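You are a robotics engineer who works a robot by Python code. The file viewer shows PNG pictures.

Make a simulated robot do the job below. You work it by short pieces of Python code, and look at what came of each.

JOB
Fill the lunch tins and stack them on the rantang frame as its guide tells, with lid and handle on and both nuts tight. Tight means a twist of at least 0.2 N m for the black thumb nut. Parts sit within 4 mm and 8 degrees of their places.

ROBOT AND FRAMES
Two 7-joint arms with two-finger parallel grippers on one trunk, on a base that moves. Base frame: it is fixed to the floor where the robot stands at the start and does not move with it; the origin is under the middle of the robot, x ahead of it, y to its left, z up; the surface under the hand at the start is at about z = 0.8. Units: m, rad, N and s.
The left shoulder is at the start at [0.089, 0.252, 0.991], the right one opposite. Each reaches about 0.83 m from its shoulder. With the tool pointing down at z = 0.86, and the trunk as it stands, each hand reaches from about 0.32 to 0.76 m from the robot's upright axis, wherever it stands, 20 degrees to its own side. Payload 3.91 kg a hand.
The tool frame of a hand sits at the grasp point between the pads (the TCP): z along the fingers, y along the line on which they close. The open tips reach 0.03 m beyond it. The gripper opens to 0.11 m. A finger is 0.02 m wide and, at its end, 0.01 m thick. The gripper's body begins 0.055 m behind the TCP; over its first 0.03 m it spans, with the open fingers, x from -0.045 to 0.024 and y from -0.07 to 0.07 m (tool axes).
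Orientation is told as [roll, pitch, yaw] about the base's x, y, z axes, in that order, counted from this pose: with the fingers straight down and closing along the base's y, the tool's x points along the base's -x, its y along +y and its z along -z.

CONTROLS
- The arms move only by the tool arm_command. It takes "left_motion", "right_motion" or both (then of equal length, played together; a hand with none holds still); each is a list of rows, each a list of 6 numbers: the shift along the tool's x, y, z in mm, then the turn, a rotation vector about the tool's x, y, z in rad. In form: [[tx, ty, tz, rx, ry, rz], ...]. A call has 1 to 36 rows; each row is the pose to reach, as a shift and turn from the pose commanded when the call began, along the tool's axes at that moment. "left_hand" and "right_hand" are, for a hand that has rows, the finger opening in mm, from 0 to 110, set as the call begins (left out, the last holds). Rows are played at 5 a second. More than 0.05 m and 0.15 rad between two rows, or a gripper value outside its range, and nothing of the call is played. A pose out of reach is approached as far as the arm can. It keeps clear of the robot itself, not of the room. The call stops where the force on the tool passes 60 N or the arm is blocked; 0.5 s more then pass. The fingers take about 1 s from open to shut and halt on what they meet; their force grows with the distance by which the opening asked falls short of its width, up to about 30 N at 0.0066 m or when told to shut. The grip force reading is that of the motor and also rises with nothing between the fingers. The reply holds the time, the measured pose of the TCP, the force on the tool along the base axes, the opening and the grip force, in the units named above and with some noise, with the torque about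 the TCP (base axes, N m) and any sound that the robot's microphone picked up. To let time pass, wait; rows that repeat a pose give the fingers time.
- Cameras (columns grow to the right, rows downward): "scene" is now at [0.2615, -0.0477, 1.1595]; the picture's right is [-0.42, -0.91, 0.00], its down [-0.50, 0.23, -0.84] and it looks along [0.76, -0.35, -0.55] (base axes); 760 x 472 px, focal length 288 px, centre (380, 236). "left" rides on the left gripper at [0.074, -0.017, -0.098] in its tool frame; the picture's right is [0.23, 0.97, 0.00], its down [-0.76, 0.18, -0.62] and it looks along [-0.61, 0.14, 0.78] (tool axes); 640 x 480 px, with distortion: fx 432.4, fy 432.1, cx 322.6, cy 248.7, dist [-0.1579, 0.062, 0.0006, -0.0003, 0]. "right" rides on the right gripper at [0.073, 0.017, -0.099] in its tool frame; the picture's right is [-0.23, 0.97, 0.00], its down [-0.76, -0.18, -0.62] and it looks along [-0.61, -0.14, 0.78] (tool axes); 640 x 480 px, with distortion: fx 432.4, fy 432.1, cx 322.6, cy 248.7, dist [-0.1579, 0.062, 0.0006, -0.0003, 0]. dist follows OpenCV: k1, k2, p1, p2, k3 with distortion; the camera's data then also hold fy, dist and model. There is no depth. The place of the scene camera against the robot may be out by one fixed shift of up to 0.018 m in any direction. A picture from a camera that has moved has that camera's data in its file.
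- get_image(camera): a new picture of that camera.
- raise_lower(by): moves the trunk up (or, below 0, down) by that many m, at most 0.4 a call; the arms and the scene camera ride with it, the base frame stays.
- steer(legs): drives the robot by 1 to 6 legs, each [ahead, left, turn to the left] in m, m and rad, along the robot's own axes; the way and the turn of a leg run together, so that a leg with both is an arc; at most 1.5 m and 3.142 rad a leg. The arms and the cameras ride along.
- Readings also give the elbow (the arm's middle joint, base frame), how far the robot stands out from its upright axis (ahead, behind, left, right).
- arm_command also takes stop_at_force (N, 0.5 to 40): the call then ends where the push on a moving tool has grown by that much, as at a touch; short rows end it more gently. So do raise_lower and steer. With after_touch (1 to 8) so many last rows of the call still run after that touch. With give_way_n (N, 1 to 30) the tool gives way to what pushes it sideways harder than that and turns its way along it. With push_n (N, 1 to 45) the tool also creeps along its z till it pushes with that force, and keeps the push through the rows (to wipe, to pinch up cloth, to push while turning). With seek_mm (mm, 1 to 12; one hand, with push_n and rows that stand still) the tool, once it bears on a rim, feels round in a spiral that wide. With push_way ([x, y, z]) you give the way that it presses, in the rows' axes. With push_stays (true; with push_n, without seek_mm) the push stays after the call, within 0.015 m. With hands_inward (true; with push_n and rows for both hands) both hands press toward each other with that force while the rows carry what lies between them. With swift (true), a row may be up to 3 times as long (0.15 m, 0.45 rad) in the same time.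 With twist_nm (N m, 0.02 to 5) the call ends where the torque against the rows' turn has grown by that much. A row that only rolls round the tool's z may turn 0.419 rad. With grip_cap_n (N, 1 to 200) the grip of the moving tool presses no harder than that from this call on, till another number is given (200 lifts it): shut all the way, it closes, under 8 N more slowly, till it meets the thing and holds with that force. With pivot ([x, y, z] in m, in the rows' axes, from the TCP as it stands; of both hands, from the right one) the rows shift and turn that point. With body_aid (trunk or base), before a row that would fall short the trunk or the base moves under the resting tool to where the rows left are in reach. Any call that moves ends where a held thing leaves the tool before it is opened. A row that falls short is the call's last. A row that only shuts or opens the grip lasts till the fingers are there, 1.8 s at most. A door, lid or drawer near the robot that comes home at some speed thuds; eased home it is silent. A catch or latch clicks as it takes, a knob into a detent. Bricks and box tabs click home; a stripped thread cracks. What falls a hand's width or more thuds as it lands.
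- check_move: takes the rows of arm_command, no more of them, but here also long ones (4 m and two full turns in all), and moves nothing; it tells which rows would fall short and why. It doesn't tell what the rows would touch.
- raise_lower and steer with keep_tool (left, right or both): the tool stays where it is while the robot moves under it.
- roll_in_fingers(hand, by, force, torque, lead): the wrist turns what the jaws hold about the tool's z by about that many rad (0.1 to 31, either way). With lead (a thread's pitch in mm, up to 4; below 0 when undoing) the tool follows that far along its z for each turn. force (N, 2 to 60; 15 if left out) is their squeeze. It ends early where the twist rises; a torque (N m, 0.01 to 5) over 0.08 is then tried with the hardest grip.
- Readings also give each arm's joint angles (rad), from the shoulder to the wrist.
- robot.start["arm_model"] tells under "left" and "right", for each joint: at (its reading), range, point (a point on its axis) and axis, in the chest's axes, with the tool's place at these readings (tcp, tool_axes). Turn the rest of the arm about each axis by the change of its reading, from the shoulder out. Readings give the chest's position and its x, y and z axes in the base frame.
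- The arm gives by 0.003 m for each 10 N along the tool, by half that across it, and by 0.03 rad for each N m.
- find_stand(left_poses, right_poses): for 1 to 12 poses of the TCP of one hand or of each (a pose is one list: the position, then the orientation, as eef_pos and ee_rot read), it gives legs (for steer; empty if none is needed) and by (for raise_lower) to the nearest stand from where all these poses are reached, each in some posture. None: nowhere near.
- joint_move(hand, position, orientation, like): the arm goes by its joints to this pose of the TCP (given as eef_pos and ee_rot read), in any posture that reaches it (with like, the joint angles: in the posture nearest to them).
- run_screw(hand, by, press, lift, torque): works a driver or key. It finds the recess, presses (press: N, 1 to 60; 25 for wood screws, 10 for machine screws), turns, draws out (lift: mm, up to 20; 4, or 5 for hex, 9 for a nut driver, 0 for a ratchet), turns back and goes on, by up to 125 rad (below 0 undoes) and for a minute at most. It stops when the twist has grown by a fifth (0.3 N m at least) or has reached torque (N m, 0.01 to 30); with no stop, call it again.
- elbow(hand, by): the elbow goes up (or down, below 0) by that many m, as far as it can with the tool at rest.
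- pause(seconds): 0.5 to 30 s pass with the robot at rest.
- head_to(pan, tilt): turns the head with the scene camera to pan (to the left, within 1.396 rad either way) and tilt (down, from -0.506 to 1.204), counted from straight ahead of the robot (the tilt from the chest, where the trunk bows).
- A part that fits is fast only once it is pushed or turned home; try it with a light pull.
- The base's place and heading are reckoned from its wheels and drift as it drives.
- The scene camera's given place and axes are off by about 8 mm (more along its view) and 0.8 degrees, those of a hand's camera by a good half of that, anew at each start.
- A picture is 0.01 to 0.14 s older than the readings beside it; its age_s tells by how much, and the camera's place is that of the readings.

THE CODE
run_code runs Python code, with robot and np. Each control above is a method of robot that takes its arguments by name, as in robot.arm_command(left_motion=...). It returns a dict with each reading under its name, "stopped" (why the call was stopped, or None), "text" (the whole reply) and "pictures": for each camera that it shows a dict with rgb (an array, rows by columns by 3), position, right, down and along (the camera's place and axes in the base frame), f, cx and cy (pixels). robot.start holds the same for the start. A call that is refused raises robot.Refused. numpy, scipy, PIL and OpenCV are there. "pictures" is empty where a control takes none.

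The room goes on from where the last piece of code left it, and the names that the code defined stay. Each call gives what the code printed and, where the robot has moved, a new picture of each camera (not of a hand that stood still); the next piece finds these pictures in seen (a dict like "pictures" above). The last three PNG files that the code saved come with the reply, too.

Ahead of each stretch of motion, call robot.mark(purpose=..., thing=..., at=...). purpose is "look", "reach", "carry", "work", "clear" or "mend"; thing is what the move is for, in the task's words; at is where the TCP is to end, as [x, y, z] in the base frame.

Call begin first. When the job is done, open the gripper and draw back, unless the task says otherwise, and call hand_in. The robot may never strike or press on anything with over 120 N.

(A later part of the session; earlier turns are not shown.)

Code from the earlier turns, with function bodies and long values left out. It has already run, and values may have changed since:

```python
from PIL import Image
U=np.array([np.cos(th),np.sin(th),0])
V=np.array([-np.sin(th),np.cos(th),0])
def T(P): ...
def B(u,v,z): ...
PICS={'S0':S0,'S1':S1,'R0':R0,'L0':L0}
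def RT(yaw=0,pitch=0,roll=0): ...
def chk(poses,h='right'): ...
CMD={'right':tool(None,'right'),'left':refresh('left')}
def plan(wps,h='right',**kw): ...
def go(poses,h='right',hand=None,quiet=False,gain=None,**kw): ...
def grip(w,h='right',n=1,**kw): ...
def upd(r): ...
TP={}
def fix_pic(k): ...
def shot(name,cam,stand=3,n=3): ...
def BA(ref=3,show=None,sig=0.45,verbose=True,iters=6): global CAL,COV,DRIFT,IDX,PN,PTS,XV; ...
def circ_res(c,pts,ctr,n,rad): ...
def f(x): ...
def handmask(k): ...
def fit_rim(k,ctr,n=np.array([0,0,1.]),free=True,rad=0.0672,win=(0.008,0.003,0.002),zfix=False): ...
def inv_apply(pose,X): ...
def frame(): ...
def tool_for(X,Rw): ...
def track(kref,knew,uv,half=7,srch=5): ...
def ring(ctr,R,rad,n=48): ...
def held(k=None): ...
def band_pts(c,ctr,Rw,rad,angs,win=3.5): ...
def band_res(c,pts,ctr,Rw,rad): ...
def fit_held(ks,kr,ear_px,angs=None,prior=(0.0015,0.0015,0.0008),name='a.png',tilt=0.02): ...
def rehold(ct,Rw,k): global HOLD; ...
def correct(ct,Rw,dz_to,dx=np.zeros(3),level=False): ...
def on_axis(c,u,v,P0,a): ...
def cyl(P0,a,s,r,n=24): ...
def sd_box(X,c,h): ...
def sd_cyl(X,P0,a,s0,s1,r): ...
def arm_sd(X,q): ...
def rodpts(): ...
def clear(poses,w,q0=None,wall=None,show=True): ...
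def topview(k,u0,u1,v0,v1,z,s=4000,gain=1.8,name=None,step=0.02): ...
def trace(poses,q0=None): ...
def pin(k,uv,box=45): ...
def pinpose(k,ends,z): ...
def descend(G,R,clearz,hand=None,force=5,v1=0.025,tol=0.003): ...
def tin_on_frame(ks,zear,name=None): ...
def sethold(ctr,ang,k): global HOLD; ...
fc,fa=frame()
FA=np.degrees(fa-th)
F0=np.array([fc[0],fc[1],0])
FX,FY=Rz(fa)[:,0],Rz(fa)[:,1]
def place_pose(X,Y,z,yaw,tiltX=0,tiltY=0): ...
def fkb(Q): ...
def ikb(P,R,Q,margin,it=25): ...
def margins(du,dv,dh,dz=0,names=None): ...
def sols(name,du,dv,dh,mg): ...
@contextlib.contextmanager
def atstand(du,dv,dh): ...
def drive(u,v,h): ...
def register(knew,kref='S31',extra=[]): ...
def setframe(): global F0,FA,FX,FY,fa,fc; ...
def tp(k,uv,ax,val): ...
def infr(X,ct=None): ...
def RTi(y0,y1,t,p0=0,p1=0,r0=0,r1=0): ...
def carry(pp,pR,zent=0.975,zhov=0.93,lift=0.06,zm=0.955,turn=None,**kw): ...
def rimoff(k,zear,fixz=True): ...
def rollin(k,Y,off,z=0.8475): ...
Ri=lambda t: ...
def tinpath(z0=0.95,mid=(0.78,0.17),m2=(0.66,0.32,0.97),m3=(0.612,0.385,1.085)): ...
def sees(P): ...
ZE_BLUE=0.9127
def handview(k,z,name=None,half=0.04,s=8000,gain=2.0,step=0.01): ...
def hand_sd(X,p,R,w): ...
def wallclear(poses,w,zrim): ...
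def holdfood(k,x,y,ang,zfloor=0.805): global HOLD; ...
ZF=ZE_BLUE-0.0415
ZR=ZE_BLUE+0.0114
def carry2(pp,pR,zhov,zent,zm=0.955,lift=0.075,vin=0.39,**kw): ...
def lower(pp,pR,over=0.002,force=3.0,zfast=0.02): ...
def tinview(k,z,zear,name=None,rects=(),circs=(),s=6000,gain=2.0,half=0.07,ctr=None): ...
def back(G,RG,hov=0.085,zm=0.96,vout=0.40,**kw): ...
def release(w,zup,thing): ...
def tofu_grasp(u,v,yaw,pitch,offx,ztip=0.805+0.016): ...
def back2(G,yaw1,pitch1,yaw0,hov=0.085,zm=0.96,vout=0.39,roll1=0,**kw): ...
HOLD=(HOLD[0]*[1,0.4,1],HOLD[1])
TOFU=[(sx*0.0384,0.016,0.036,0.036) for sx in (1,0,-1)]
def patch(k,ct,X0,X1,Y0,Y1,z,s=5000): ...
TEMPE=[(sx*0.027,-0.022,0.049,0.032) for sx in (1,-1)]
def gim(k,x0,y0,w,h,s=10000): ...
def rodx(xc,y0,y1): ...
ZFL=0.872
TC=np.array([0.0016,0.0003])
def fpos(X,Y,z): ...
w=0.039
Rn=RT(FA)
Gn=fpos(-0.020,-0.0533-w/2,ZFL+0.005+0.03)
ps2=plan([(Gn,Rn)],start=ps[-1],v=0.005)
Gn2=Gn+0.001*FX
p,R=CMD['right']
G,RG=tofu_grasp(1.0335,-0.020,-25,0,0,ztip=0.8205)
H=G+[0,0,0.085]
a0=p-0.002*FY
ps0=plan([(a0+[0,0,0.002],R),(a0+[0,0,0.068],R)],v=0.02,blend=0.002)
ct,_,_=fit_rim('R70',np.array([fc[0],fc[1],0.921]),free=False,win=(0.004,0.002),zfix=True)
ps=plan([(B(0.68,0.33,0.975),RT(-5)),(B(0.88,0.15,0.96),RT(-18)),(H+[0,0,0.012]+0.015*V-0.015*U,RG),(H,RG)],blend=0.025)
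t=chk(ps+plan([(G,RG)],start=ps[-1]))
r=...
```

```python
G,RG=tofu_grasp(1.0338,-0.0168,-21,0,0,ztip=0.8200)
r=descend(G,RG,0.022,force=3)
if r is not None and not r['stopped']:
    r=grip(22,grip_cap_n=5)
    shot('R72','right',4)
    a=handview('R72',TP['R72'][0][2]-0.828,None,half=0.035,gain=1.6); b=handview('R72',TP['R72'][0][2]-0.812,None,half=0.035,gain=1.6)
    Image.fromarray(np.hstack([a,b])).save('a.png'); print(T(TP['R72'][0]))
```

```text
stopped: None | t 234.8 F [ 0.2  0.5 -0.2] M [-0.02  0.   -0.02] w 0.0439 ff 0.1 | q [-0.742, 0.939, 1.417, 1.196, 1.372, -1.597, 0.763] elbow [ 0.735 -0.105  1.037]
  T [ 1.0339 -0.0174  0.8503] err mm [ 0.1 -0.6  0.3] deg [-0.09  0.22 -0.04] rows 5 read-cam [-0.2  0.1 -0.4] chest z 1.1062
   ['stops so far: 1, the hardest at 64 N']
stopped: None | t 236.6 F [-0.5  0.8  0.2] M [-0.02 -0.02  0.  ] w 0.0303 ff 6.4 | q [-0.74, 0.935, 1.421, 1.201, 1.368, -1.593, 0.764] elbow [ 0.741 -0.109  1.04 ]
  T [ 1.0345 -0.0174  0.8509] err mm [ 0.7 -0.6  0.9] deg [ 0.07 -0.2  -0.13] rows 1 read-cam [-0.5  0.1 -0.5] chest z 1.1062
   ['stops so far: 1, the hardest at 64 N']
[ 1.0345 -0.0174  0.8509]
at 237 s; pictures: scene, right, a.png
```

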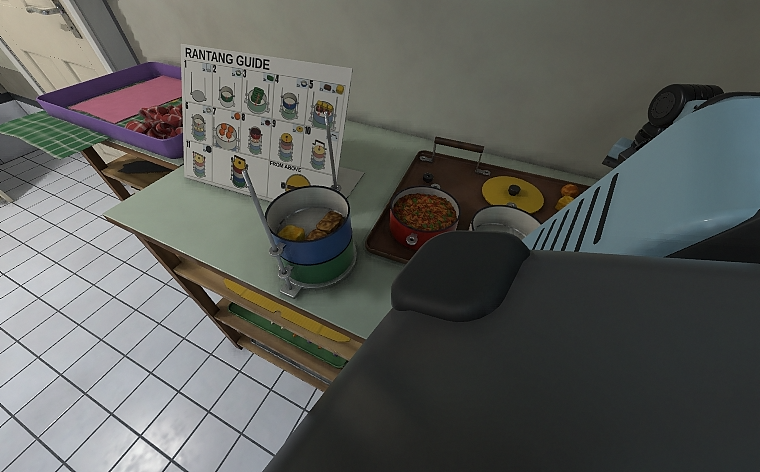

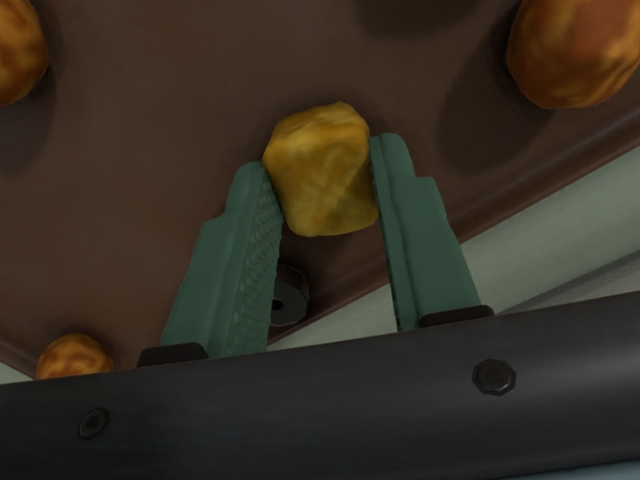

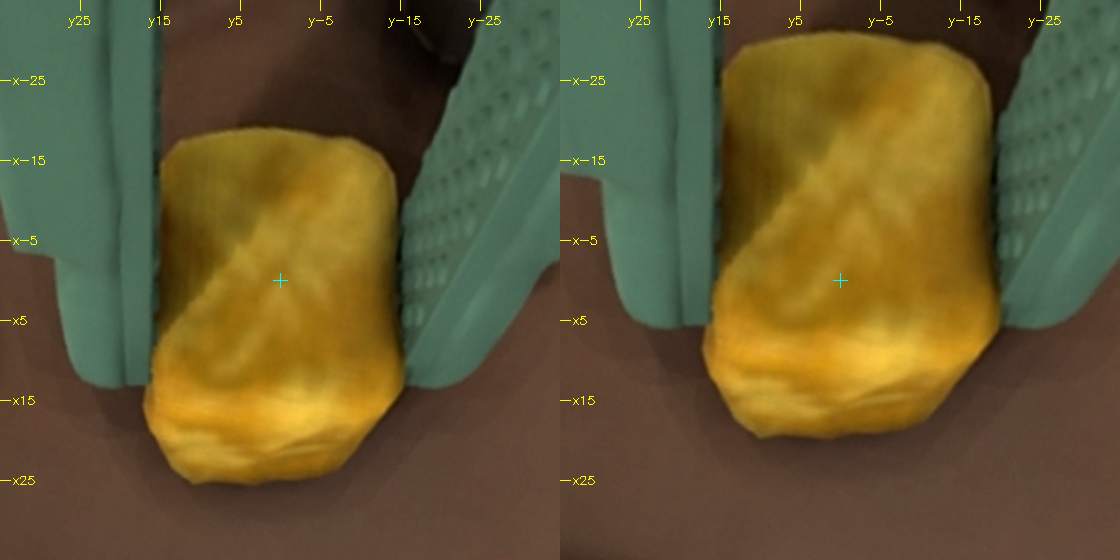

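```python
holdfood('R72',0.0,0.0003,-21)
pp,pR=place_pose(0.003+TC[0],0.016+TC[1],ZFL+0.003,0,0,0)
ps=carry2(pp,pR,0.985,0.995,zm=0.965); t=chk(ps)
print(len(ps),t); clear(ps+plan([(pp,pR)],start=ps[-1],v=0.005),0.037)
if t.startswith('every'):
    robot.mark(purpose='carry',thing='tofu',at=[float(x) for x in pp])
    r=go(ps)
    shot('R73','right',4)
    ct,_,_=fit_rim('R73',np.array([fc[0],fc[1],0.921]),free=False,win=(0.004,0.002),zfix=True); print(infr(ct),infr(held('R73')[0],ct))
    tinview('R73',ZFL+0.023,ZE_BLUE,'b.png',TOFU,ctr=ct,gain=1.5)
    Image.fromarray(np.hstack([PICS[k]['rgb'][60:260,220:420] for k in ['R72','R73']])).resize((1200,600),Image.BICUBIC).save('a.png')
```

```text
in hand [ 0.   0.3 45.9]
22 every row is in reach
{'body': 54.7, 'finger': 66.8, 'flange': 43.4, 'camera': 15.2, 'bracket': 23.2, 'stated': 32.3, 'wrist': 45.2, 'neck': 26.4, 'bulb': 14.8} q [-0.95  2.16  1.49  1.83  1.62 -1.56  2.24] elbow [0.782 0.261 1.113] joint margin 0.11 ik err 0.0
stopped: None | t 241.5 F [ 0.4  0.5 -0.9] M [-0.    0.03  0.  ] w 0.0298 ff 4.4 | q [-0.803, 2.171, 1.487, 1.81, 1.73, -1.653, 2.236] elbow [0.776 0.264 1.146]
  T [0.6152 0.5215 0.9848] err mm [-0.9  0.1 -0.2] deg [-0.08  0.   -0.16] rows 22 read-cam [ 0.6  0.5 -1.1] chest z 1.1062
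   ['stops so far: 1, the hardest at 64 N']
R73 rim [0.613  0.5051 0.921 ] n [-0.  0.  1.] pts 47 med mm 0.08
[  1.4  -0.4 921. ] [  2.3  16.7 938.9]
at 241 s; pictures: scene, right, b.png, a.png
```

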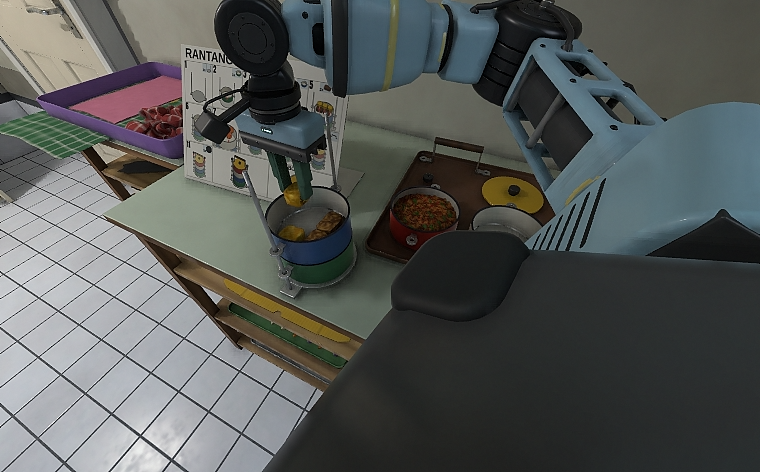

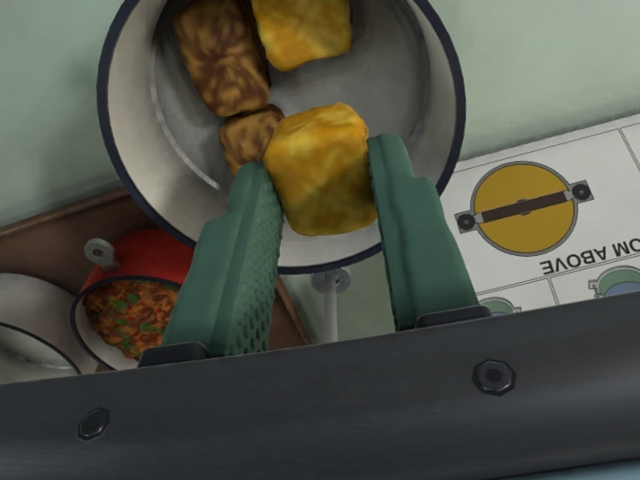

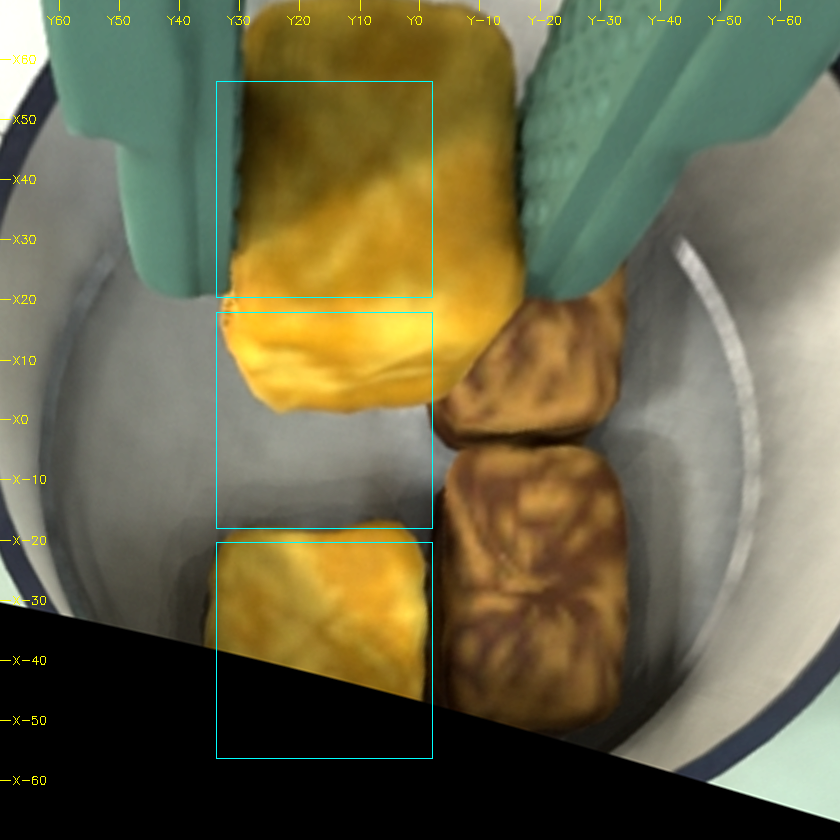

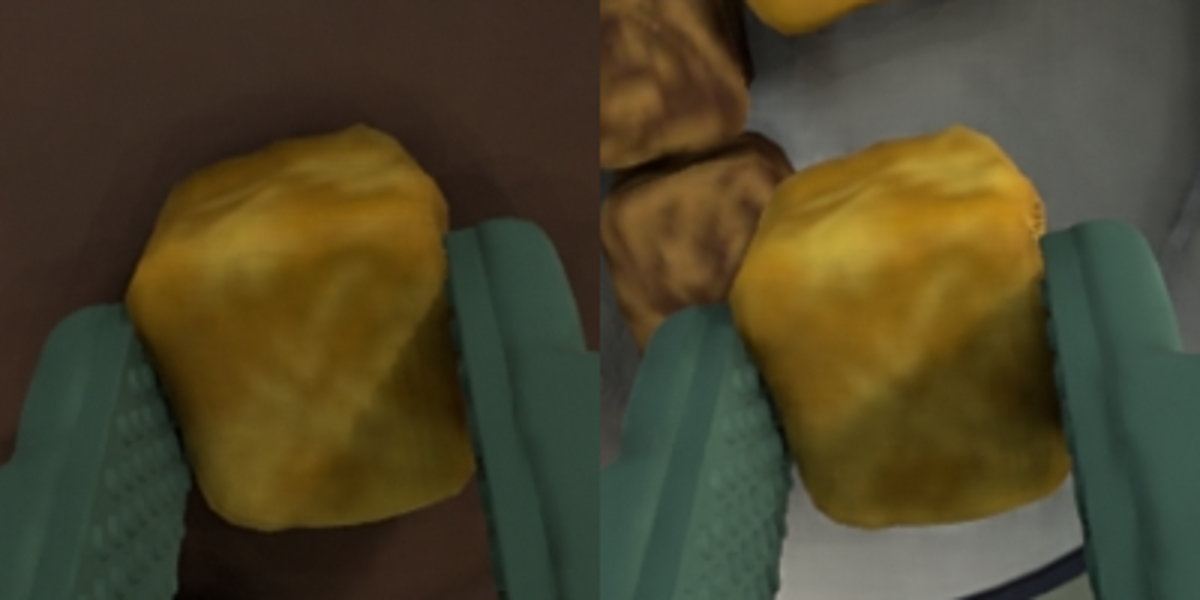

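```python
TC=np.array([0.0015,0.0])
pp,pR=place_pose(0.003+TC[0],0.0157+TC[1],ZFL+0.003,0,0,0)
r=lower(pp,pR,over=0.0,force=2.5)
if not r['stopped']:
    r=go(plan([(pp-0.0052*FX,pR)],v=0.002),stop_at_force=2.5,gain=0)
shot('R74','right',4)
ct,_,_=fit_rim('R74',np.array([fc[0],fc[1],0.921]),free=False,win=(0.004,0.002),zfix=True); print(infr(ct),infr(held('R74')[0],ct))
tinview('R74',ZFL+0.023,ZE_BLUE,'b.png',TOFU,ctr=ct,gain=1.8);
```

```text
stopped: None | t 245.2 F [-0.8 -0.  -0.4] M [0.   0.   0.03] w 0.0296 ff 4.3 | q [-0.852, 2.161, 1.356, 1.84, 1.662, -1.494, 2.239] elbow [0.779 0.26  1.132]
  T [0.6168 0.5214 0.9211] err mm [0.8 0.6 0.2] deg [-0.11  0.02 -0.22] rows 17 read-cam [-0.1 -1.2 -0.9] chest z 1.1076
   ['stops so far: 1, the hardest at 64 N']
stopped: None | t 246.6 F [0.7 0.6 0.3] M [ 0.01 -0.02 -0.03] w 0.0296 ff 4.4 | q [-0.848, 2.171, 1.354, 1.845, 1.663, -1.492, 2.253] elbow [0.779 0.263 1.135]
  T [0.6109 0.5228 0.9219] err mm [0.1 2.  1. ] deg [-0.06 -0.05 -0.17] rows 6 read-cam [-0.3 -0.3 -0.6] chest z 1.1076
   ['stops so far: 1, the hardest at 64 N']
R74 rim [0.6128 0.507  0.921 ] n [-0.  0.  1.] pts 47 med mm 0.11
[  1.2   1.5 921. ] [ -1.7  16.2 876. ]
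at 247 s; pictures: scene, right, b.png
```

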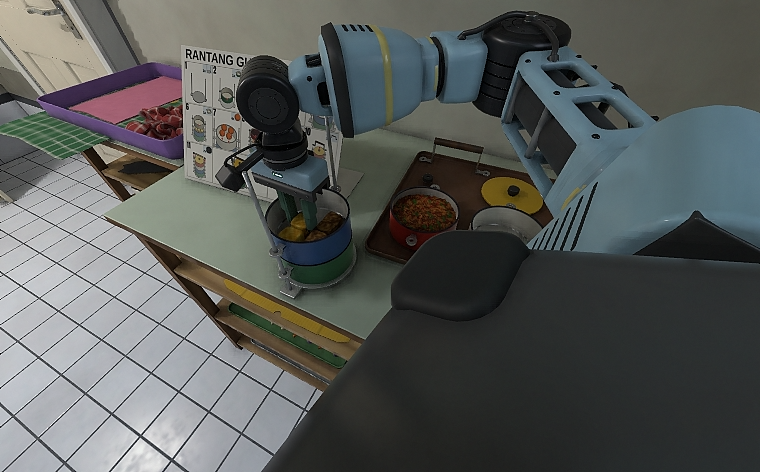

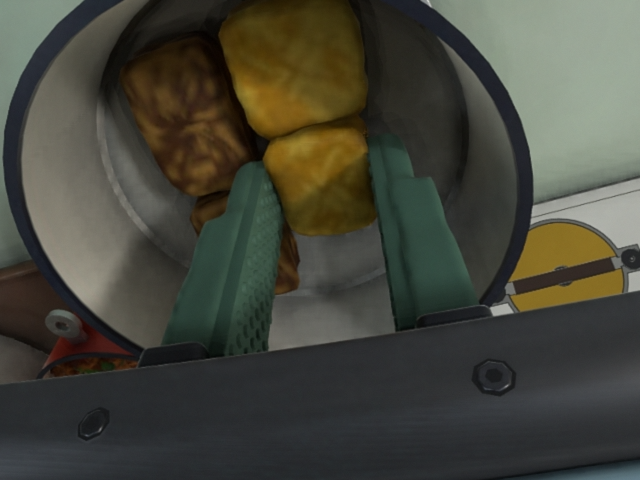

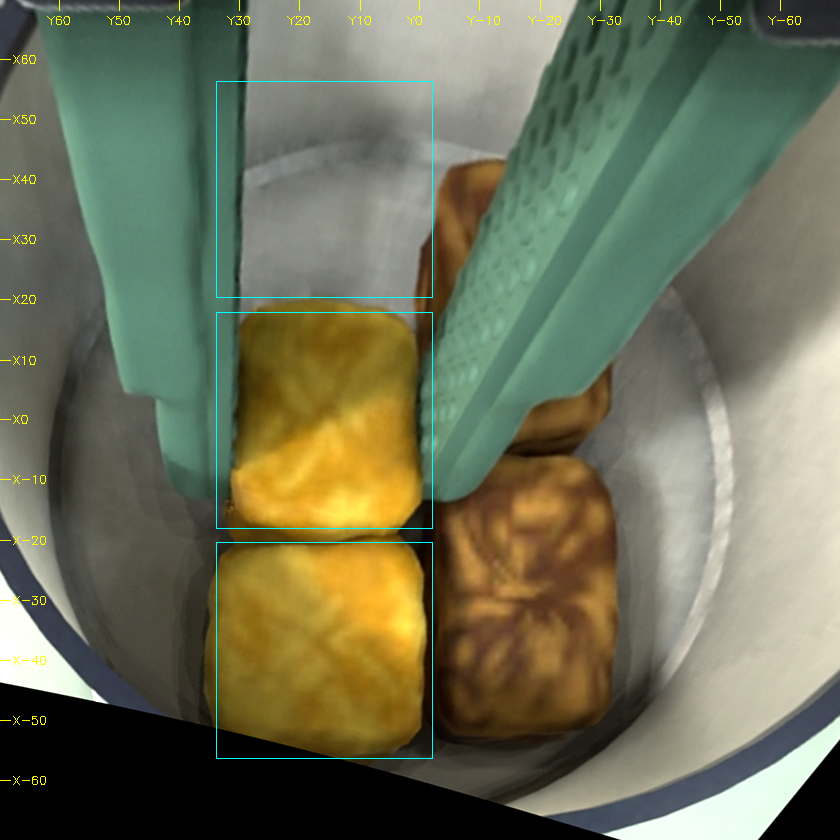

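```python
p,R=CMD['right']
go([(p+0.0015*FX-[0,0,0.0012],R)],gain=0,quiet=True)
r=release(39,0.985,'tofu')
shot('R75','right',4)
ct,_,_=fit_rim('R75',np.array([fc[0],fc[1],0.921]),free=False,win=(0.004,0.002),zfix=True)
a=tinview('R75',ZFL+0.023,ZE_BLUE,None,TOFU,s=5000,gain=1.5,ctr=ct); b=tinview('R75',ZF+0.0155,ZE_BLUE,None,TEMPE,s=5000,ctr=ct)
Image.fromarray(np.hstack([a,b])).save('a.png')
```

```text
stopped: None | t 249.4 F [-0.8 -1.1 -0.4] M [0.01 0.05 0.04] w 0.0396 ff 0.1 | q [-0.726, 2.18, 1.401, 1.815, 1.765, -1.618, 2.238] elbow [0.778 0.263 1.156]
  T [0.6119 0.5207 0.9859] err mm [-0.3 -0.1  0.9] deg [-0.12  0.03 -0.21] rows 6 read-cam [0.6 0.1 0. ] chest z 1.104
   ['stops so far: 1, the hardest at 64 N']
R75 rim [0.6127 0.5053 0.921 ] n [-0.  0.  1.] pts 47 med mm 0.1
at 249 s; pictures: scene, right, a.png
```

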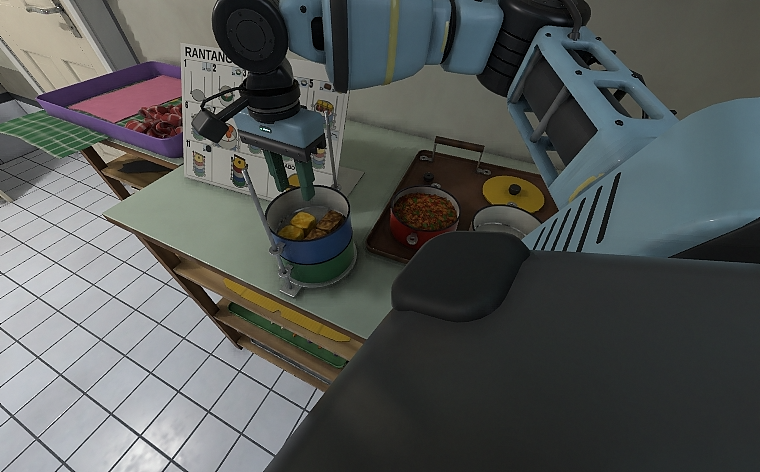

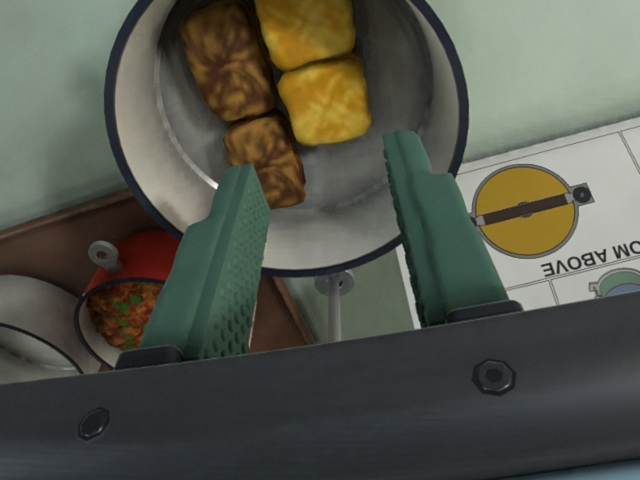

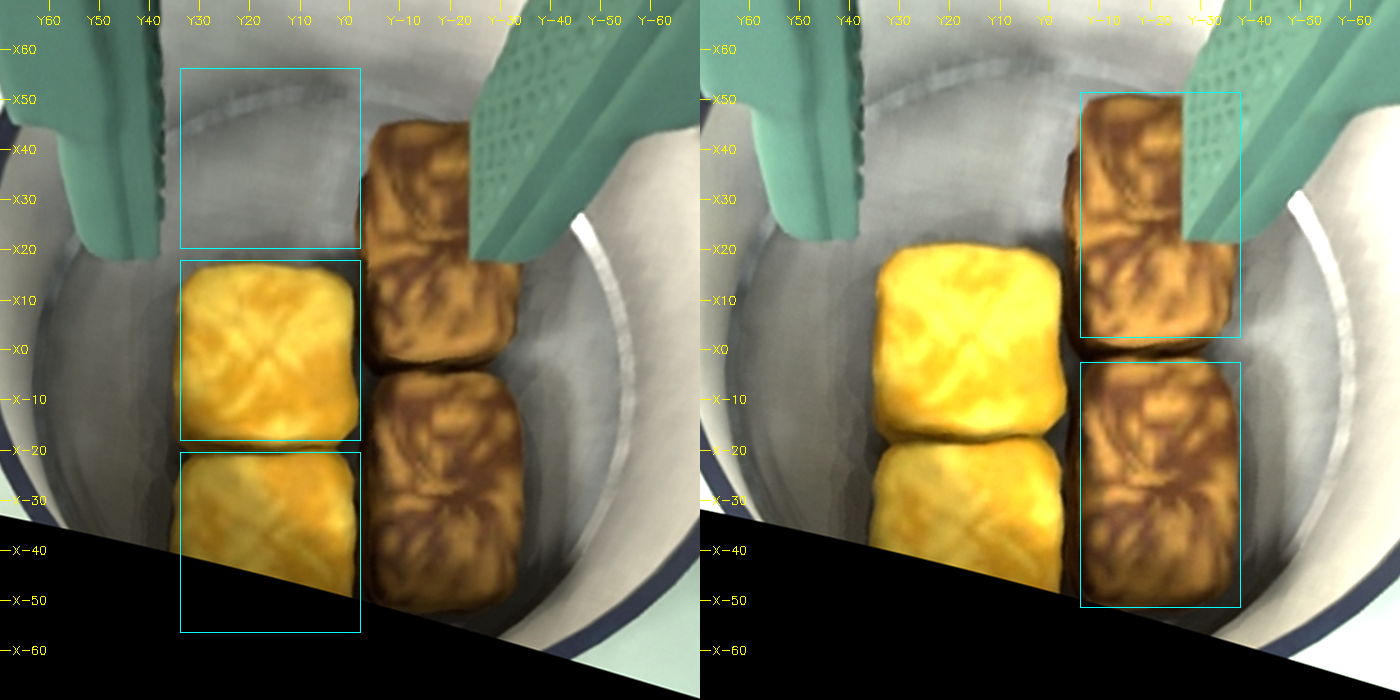

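```python
G,RG=tofu_grasp(0.983,0.069,-24,9,-0.004,ztip=0.821)
ps=back2(G,-24,9,0); t=chk(ps+plan([(G,RG)],start=ps[-1])); print(len(ps),t); clear(ps,0.046)
if t.startswith('every'):
    robot.mark(purpose='reach',thing='tofu',at=[float(x) for x in G])
    r=go(ps,hand=44)
    shot('R76','right',4)
    topview('R76',0.92,1.07,0.0,0.14,0.828,s=5500,gain=1.5,name='a.png',step=0.01)
```

```text
18 every row is in reach
{'body': 56.0, 'finger': 69.1, 'flange': 53.0, 'camera': 16.3, 'bracket': 30.9, 'stated': 34.5, 'wrist': 90.8, 'neck': 81.8, 'bulb': 67.1} q [-0.69  0.89  1.58  1.78  1.25 -1.85  1.26] elbow [ 0.728 -0.118  1.03 ] joint margin 0.02 ik err 0.0001
stopped: None | t 253.2 F [-1.   0.8  0.3] M [0.02 0.01 0.01] w 0.0435 ff 0.1 | q [-0.792, 0.885, 1.578, 1.777, 1.299, -1.766, 1.276] elbow [ 0.726 -0.125  1.057]
  T [0.9644 0.0783 0.9333] err mm [ 1.5  0.4 -1.2] deg [0.1  0.18 0.28] rows 18 read-cam [ 0.  -0.3 -0.5] chest z 1.1105
   ['stops so far: 1, the hardest at 64 N']
at 253 s; pictures: scene, right, a.png
```

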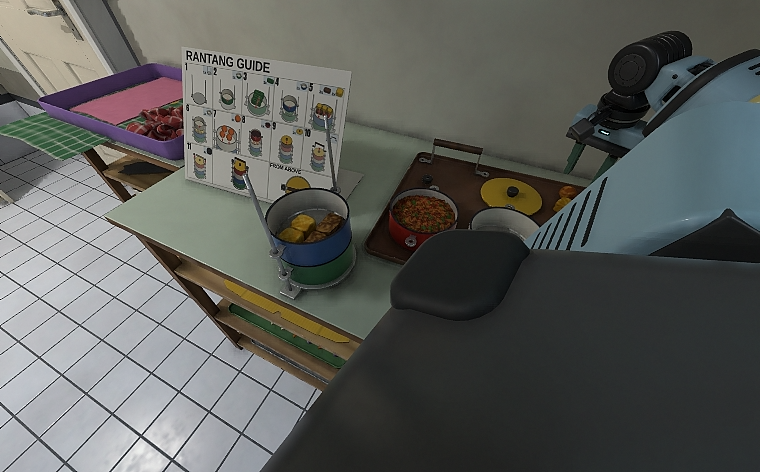

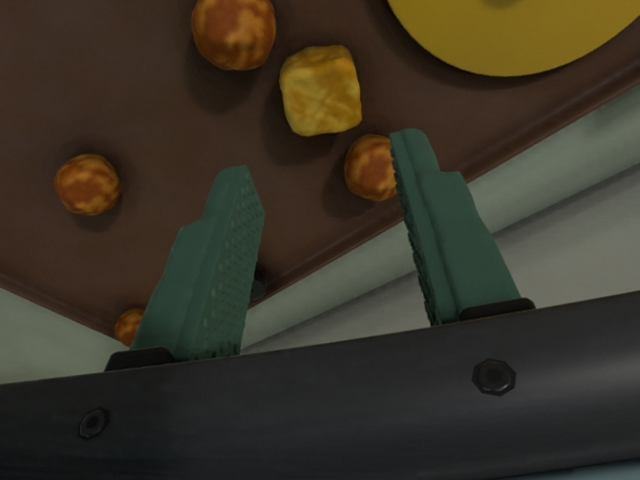

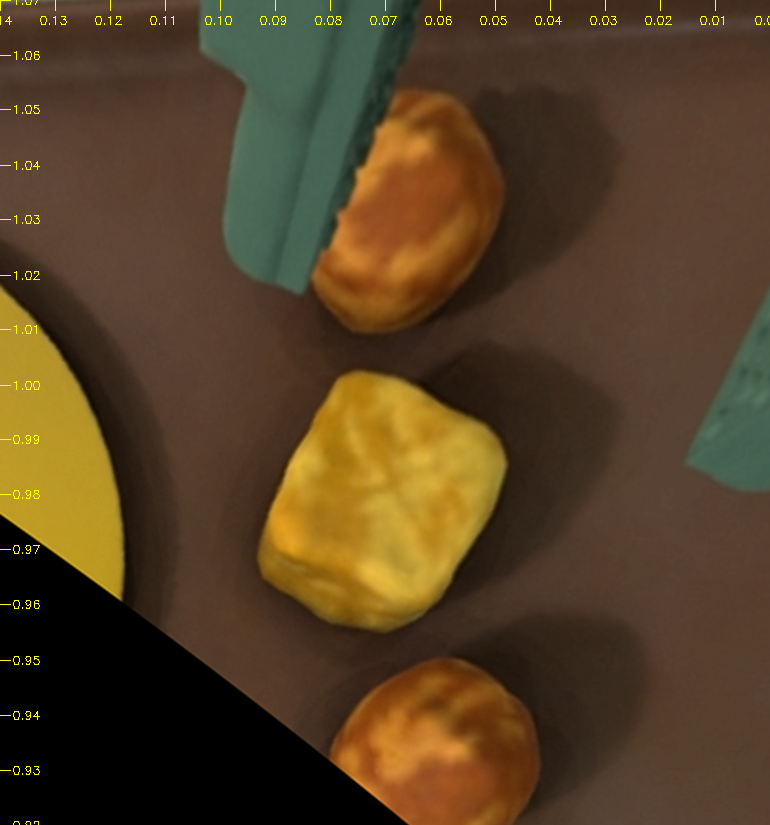

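```python
G,RG=tofu_grasp(0.9815,0.0695,-28,9,-0.0035,ztip=0.8205)
r=descend(G,RG,0.022,force=3)
if r is not None and not r['stopped']:
    r=grip(22,grip_cap_n=5)
    shot('R77','right',4)
    topview('R77',0.94,1.03,0.025,0.115,0.828,s=8000,gain=1.6,name='a.png',step=0.01); print(T(TP['R77'][0]))
```

```text
stopped: None | t 256.1 F [ 0.5 -0.2  0.2] M [ 0.04 -0.01  0.02] w 0.0435 ff 0.1 | q [-0.721, 0.862, 1.328, 1.717, 1.208, -1.574, 1.332] elbow [ 0.723 -0.123  1.032]
  T [0.9739 0.0739 0.8506] err mm [-0.4  0.5  0.4] deg [ 0.11 -0.16  0.14] rows 5 read-cam [-1.   0.4 -0.3] chest z 1.1105
   ['stops so far: 1, the hardest at 64 N']
stopped: None | t 257.1 F [-1.2  0.2  0.7] M [-0.05  0.02  0.01] w 0.0331 ff 2.7 | q [-0.721, 0.862, 1.328, 1.717, 1.208, -1.574, 1.332] elbow [ 0.723 -0.123  1.032]
  T [0.9736 0.0738 0.8506] err mm [-0.6  0.5  0.5] deg [ 0.1  -0.16  0.13] rows 1 read-cam [-1.   0.3 -0.3] chest z 1.1105
   ['stops so far: 1, the hardest at 64 N']
[0.9736 0.0738 0.8506]
at 257 s; pictures: scene, right, a.png
```

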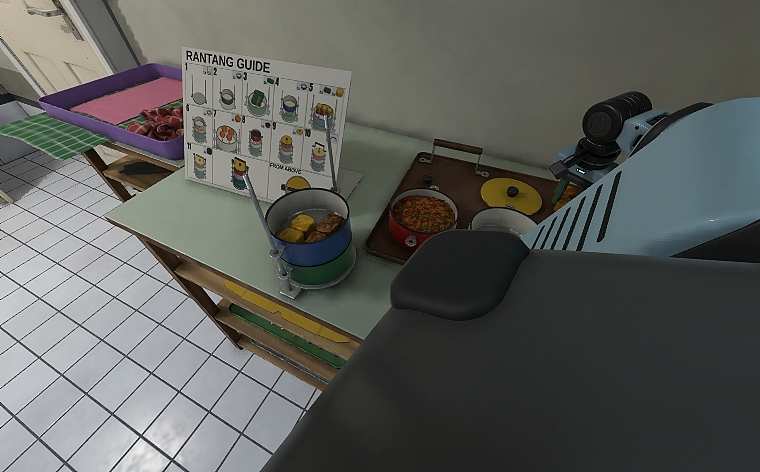

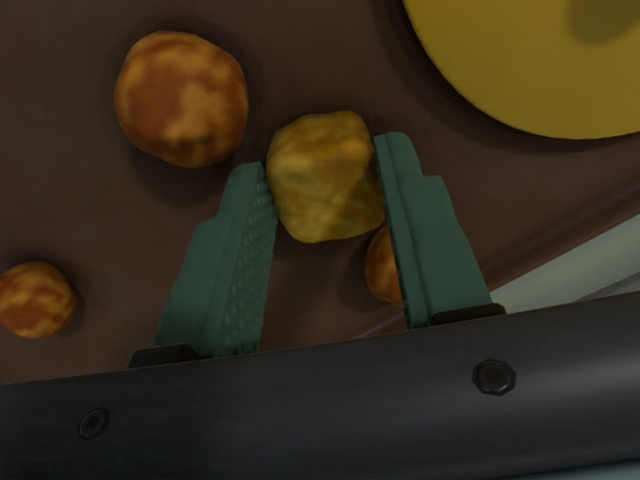

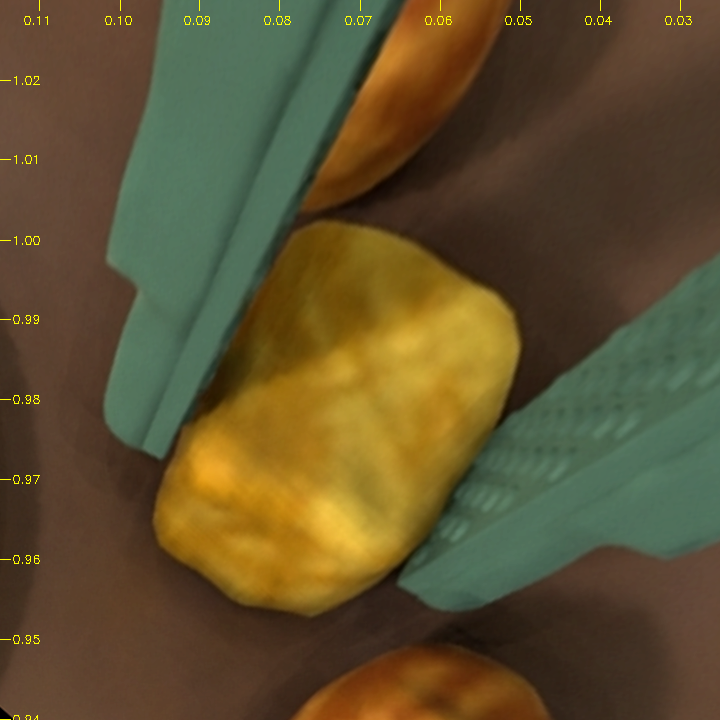

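```python
r=upd(robot.get_image(camera='right')); print(r.get('right_grip_width'),r.get('right_finger_force'))
sethold(B(0.9817,0.0700,0.805),-28,'R77')
HOLD=(HOLD[0]*[1,0.5,1],HOLD[1])
pp,pR=place_pose(0.0385+TC[0],0.0157+TC[1],ZFL+0.0033,0,0.5,0)
print(infr(pp),wallclear([(pp-TC[0]*FX,pR)],0.038,ZR))
ps=[CMD['right']]+carry2(pp,pR,0.985,0.995,zm=0.965); t=chk(ps)
print(len(ps),t); clear(ps+plan([(pp,pR)],start=ps[-1],v=0.005),0.037)
if t.startswith('every'):
    robot.mark(purpose='carry',thing='tofu',at=[float(x) for x in pp])
    r=go(ps)
    shot('R78','right',4)
    ct,_,_=fit_rim('R78',np.array([fc[0],fc[1],0.921]),free=False,win=(0.004,0.002),zfix=True); print(infr(ct),infr(held('R78')[0],ct))
    tinview('R78',ZFL+0.023,ZE_BLUE,'b.png',TOFU,ctr=ct,gain=1.5)
    Image.fromarray(np.hstack([PICS[k]['rgb'][60:260,220:420] for k in ['R77','R78']])).resize((1200,600),Image.BICUBIC).save('a.png')
```

```text
None None
in hand [-1.6  0.3 46.4]
[ 31.1  15.  920.9] 1.6
20 every row is in reach
{'body': 37.0, 'finger': 37.5, 'flange': 32.6, 'camera': 11.5, 'bracket': 25.1, 'stated': 16.3, 'wrist': 48.4, 'neck': 28.9, 'bulb': 18.0} q [-0.92  2.16  1.42  1.85  1.5  -1.61  2.25] elbow [0.781 0.26  1.124] joint margin 0.09 ik err 0.0
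stopped: None | t 261.7 F [ 0.7  0.2 -0.8] M [-0.   -0.02 -0.03] w 0.0301 ff 3.7 | q [-0.716, 2.176, 1.358, 1.826, 1.637, -1.677, 2.224] elbow [0.778 0.259 1.164]
  T [0.642  0.5211 0.9858] err mm [-0.7  0.6  0.8] deg [-0.13 -0.06 -0.1 ] rows 20 read-cam [-0.3  0.3 -0.5] chest z 1.1088
   ['stops so far: 1, the hardest at 64 N']
R78 rim [0.6117 0.5064 0.921 ] n [-0. -0.  1.] pts 34 med mm 0.23
[  0.1   0.9 921. ] [ 39.2  15.3 940.2]
at 262 s; pictures: scene, right, b.png, a.png
```

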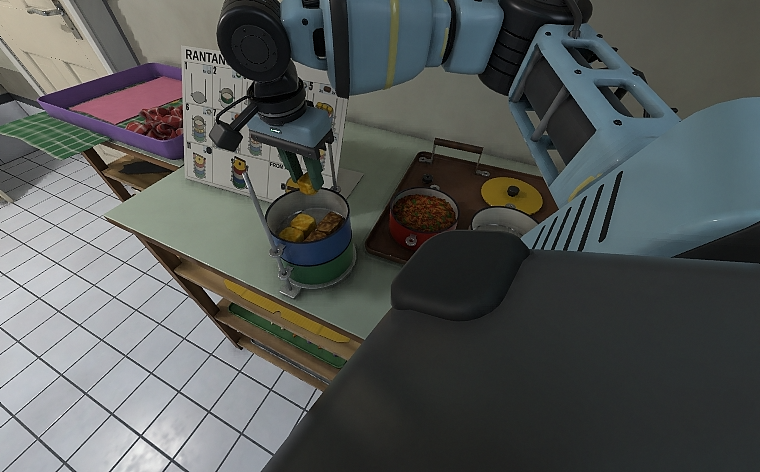

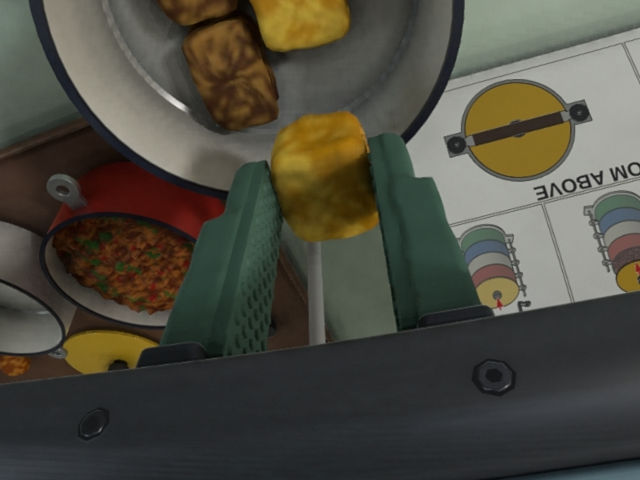

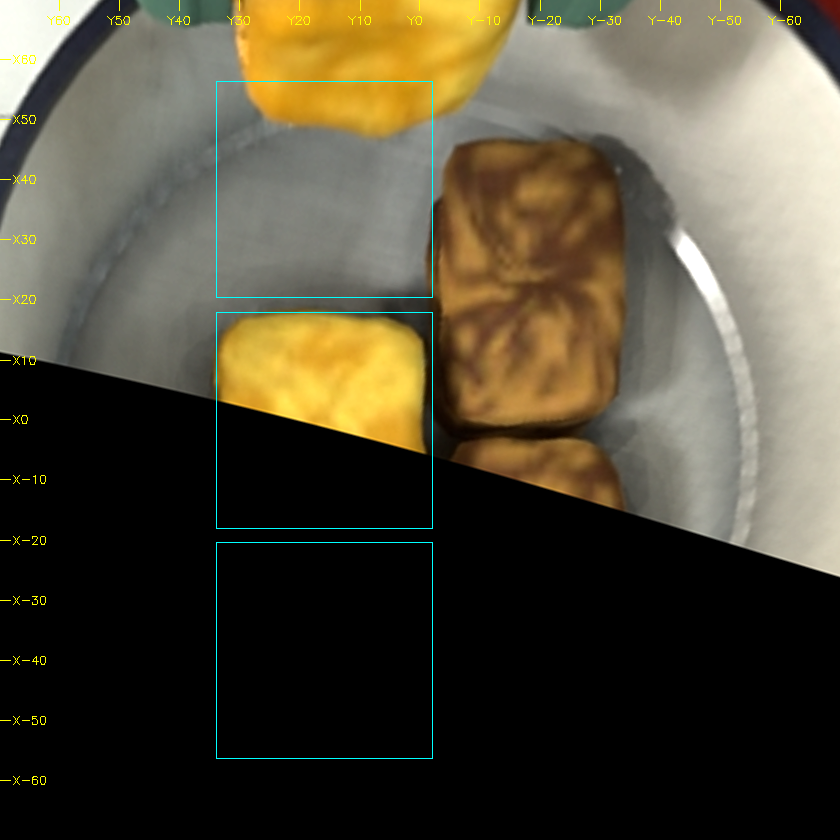

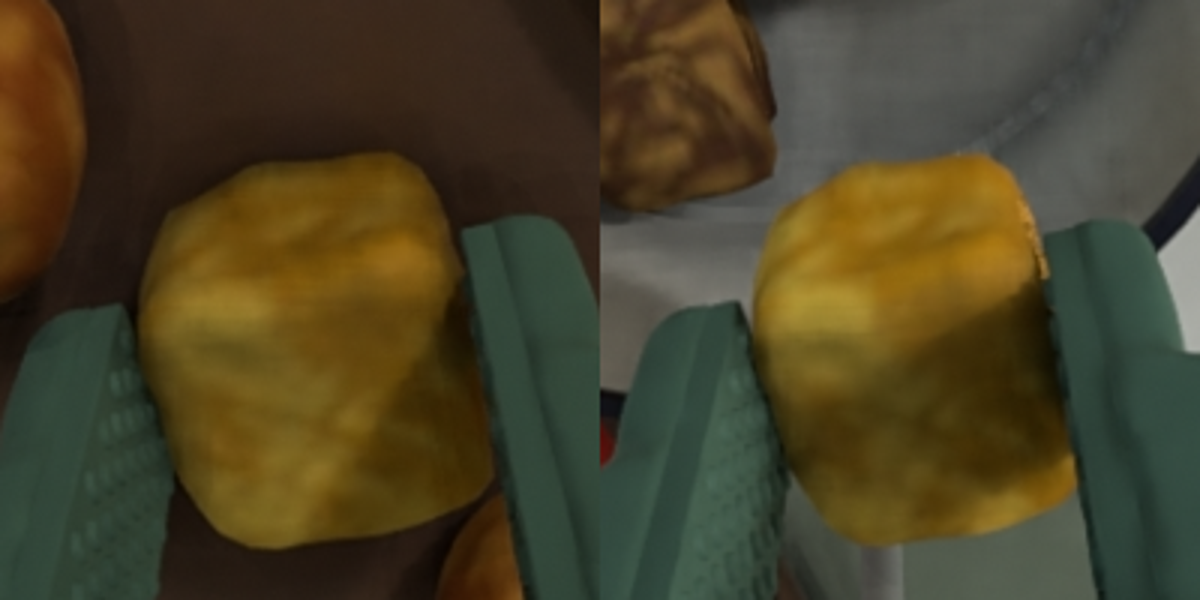

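```python
pp,pR=place_pose(0.0383+0.0009,0.0155+0.0005,ZFL+0.0028,0,0.5,0)
r=lower(pp,pR,over=0.0,force=2.5)
shot('R79','right',4)
ct,_,_=fit_rim('R79',np.array([fc[0],fc[1],0.921]),free=False,win=(0.004,0.002),zfix=True); print(infr(ct),infr(held('R79')[0],ct))
tinview('R79',ZFL+0.023,ZE_BLUE,'b.png',TOFU,ctr=ct,gain=1.8);
```

```text
stopped: None | t 265.7 F [ 0.3 -1.2 -0.4] M [-0.04  0.    0.01] w 0.0301 ff 4.1 | q [-0.836, 2.171, 1.312, 1.848, 1.536, -1.555, 2.253] elbow [0.782 0.263 1.14 ]
  T [0.6414 0.5222 0.9206] err mm [-0.5  1.4  0.2] deg [-0.07 -0.03 -0.03] rows 17 read-cam [-0.5 -0.3 -0.2] chest z 1.1104
   ['stops so far: 1, the hardest at 64 N']
R79 rim [0.6122 0.5064 0.921 ] n [ 0. -0.  1.] pts 31 med mm 0.09
[  0.6   0.8 921. ] [ 38.1  16.4 875. ]
at 266 s; pictures: scene, right, b.png
```

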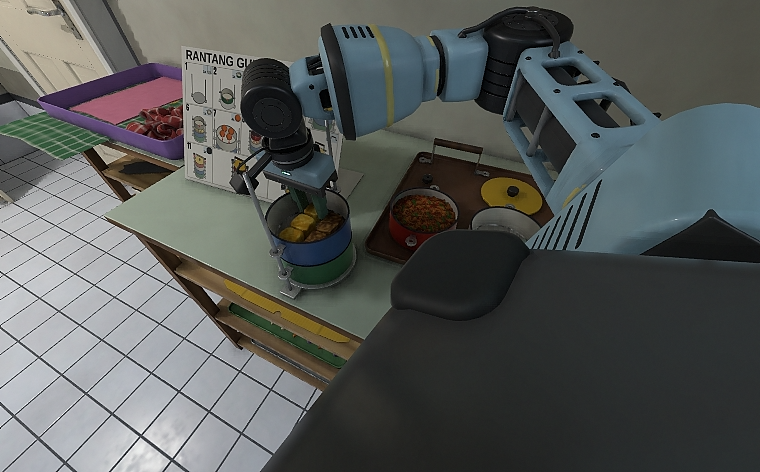

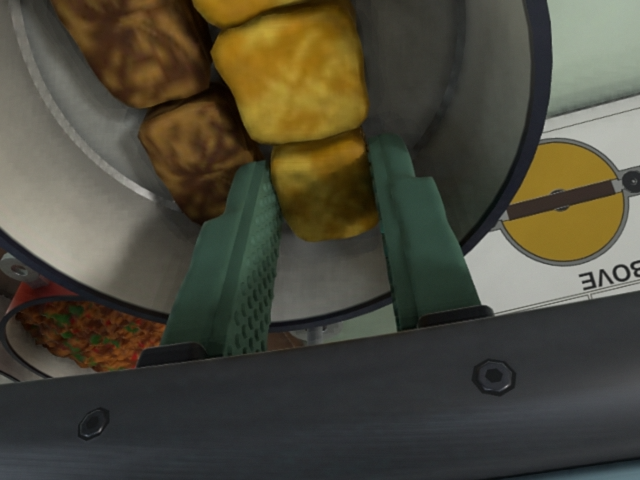

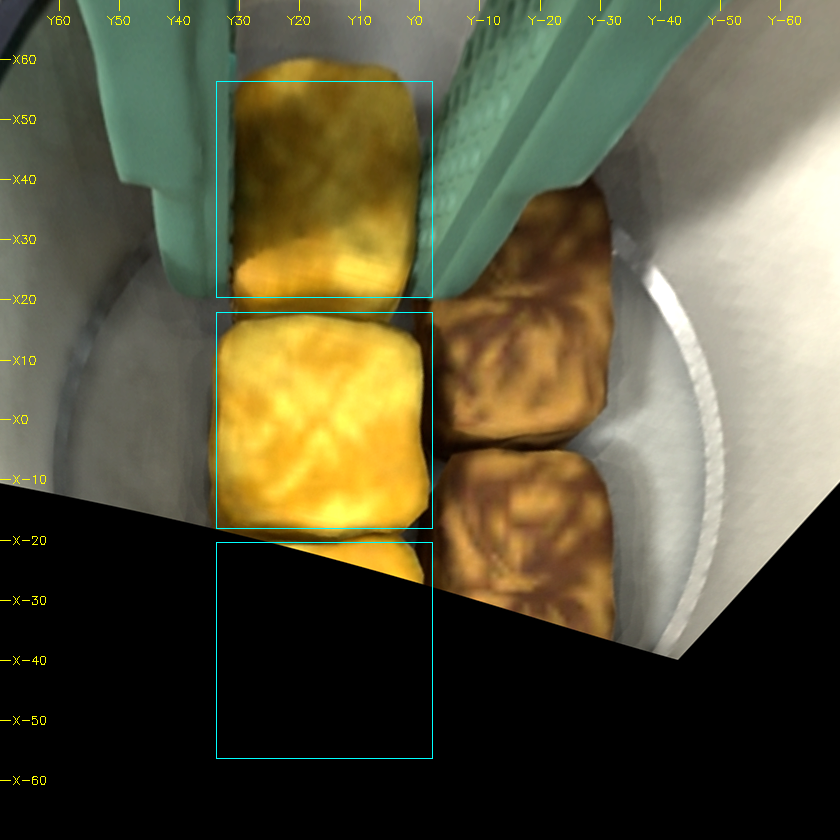

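```python
p,R=CMD['right']; up=fpos(0.008,0.012,0.99)
ps=plan([(p-R[:,2]*0.035,R),(up,RT(0,-4))],v=0.02,blend=0.01); print(chk(ps)); clear(ps,0.039)
robot.mark(purpose='clear',thing='tofu',at=[float(x) for x in up])
grip(38.5,quiet=True); r=go(ps)
shot('R80','right',4); shot('S80','scene',4,8); register('S80')
ct,_,_=fit_rim('R80',np.array([fc[0],fc[1],0.921]),free=False,win=(0.004,0.002),zfix=True)
TOFU=[(sx*0.0387,0.016,0.036,0.036) for sx in (1,0,-1)]
a=tinview('R80',ZFL+0.022,ZE_BLUE,None,TOFU,s=5000,gain=1.5,ctr=ct); b=tinview('R80',ZF+0.0155,ZE_BLUE,None,TEMPE,s=5000,ctr=ct)
Image.fromarray(np.hstack([a,b])).save('a.png')
tin_on_frame('S80',ZE_BLUE)
print({k:T(v).round(4).tolist() for k,v in PTS.items() if 'ear' in k})
```

```text
every row is in reach
{'body': 38.7, 'finger': 39.3, 'flange': 34.3, 'camera': 13.7, 'bracket': 22.4, 'stated': 18.0, 'wrist': 53.0, 'neck': 35.3, 'bulb': 24.1} q [-0.76  2.13  1.43  1.8   1.8  -1.6   2.17] elbow [0.783 0.248 1.154] joint margin 0.33 ik err 0.0001
stopped: None | t 268.1 F [-0.1 -0.  -0.1] M [ 0.   -0.01  0.01] w 0.0379 ff 0.1 | q [-0.794, 2.135, 1.456, 1.794, 1.784, -1.607, 2.178] elbow [0.786 0.251 1.153]
  T [0.6226 0.5183 0.9905] err mm [1.6 0.8 0.5] deg [ 0.   -0.28 -0.03] rows 7 read-cam [-0.5  0.   0.3] chest z 1.1136
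   ['stops so far: 1, the hardest at 64 N']
S80 registered on 12 pn [ 0.6 -0.2  0.2  0.1  1.5 -0. ] med px 0.12
R80 rim [0.6136 0.5061 0.921 ] n [-0.  0.  1.] pts 46 med mm 0.01
tin centre [0.6125 0.5059 0.9119] vs rods [0.9 0.4] 81
{'red_ear': [0.6911, 0.3427, 0.8547], 'white_ear': [0.7011, 0.1789, 0.8548], 'blue_ear': [0.7177, 0.0084, 0.855], 'green_ear': [0.7222, -0.1478, 0.8547], 'red_ear2': [0.863, 0.3533, 0.8549], 'white_ear2': [0.873, 0.19, 0.8548], 'blue_ear2': [0.8895, 0.0196, 0.855], 'green_ear2': [0.8941, -0.1375, 0.8548]}
at 268 s; pictures: scene, right, a.png
```

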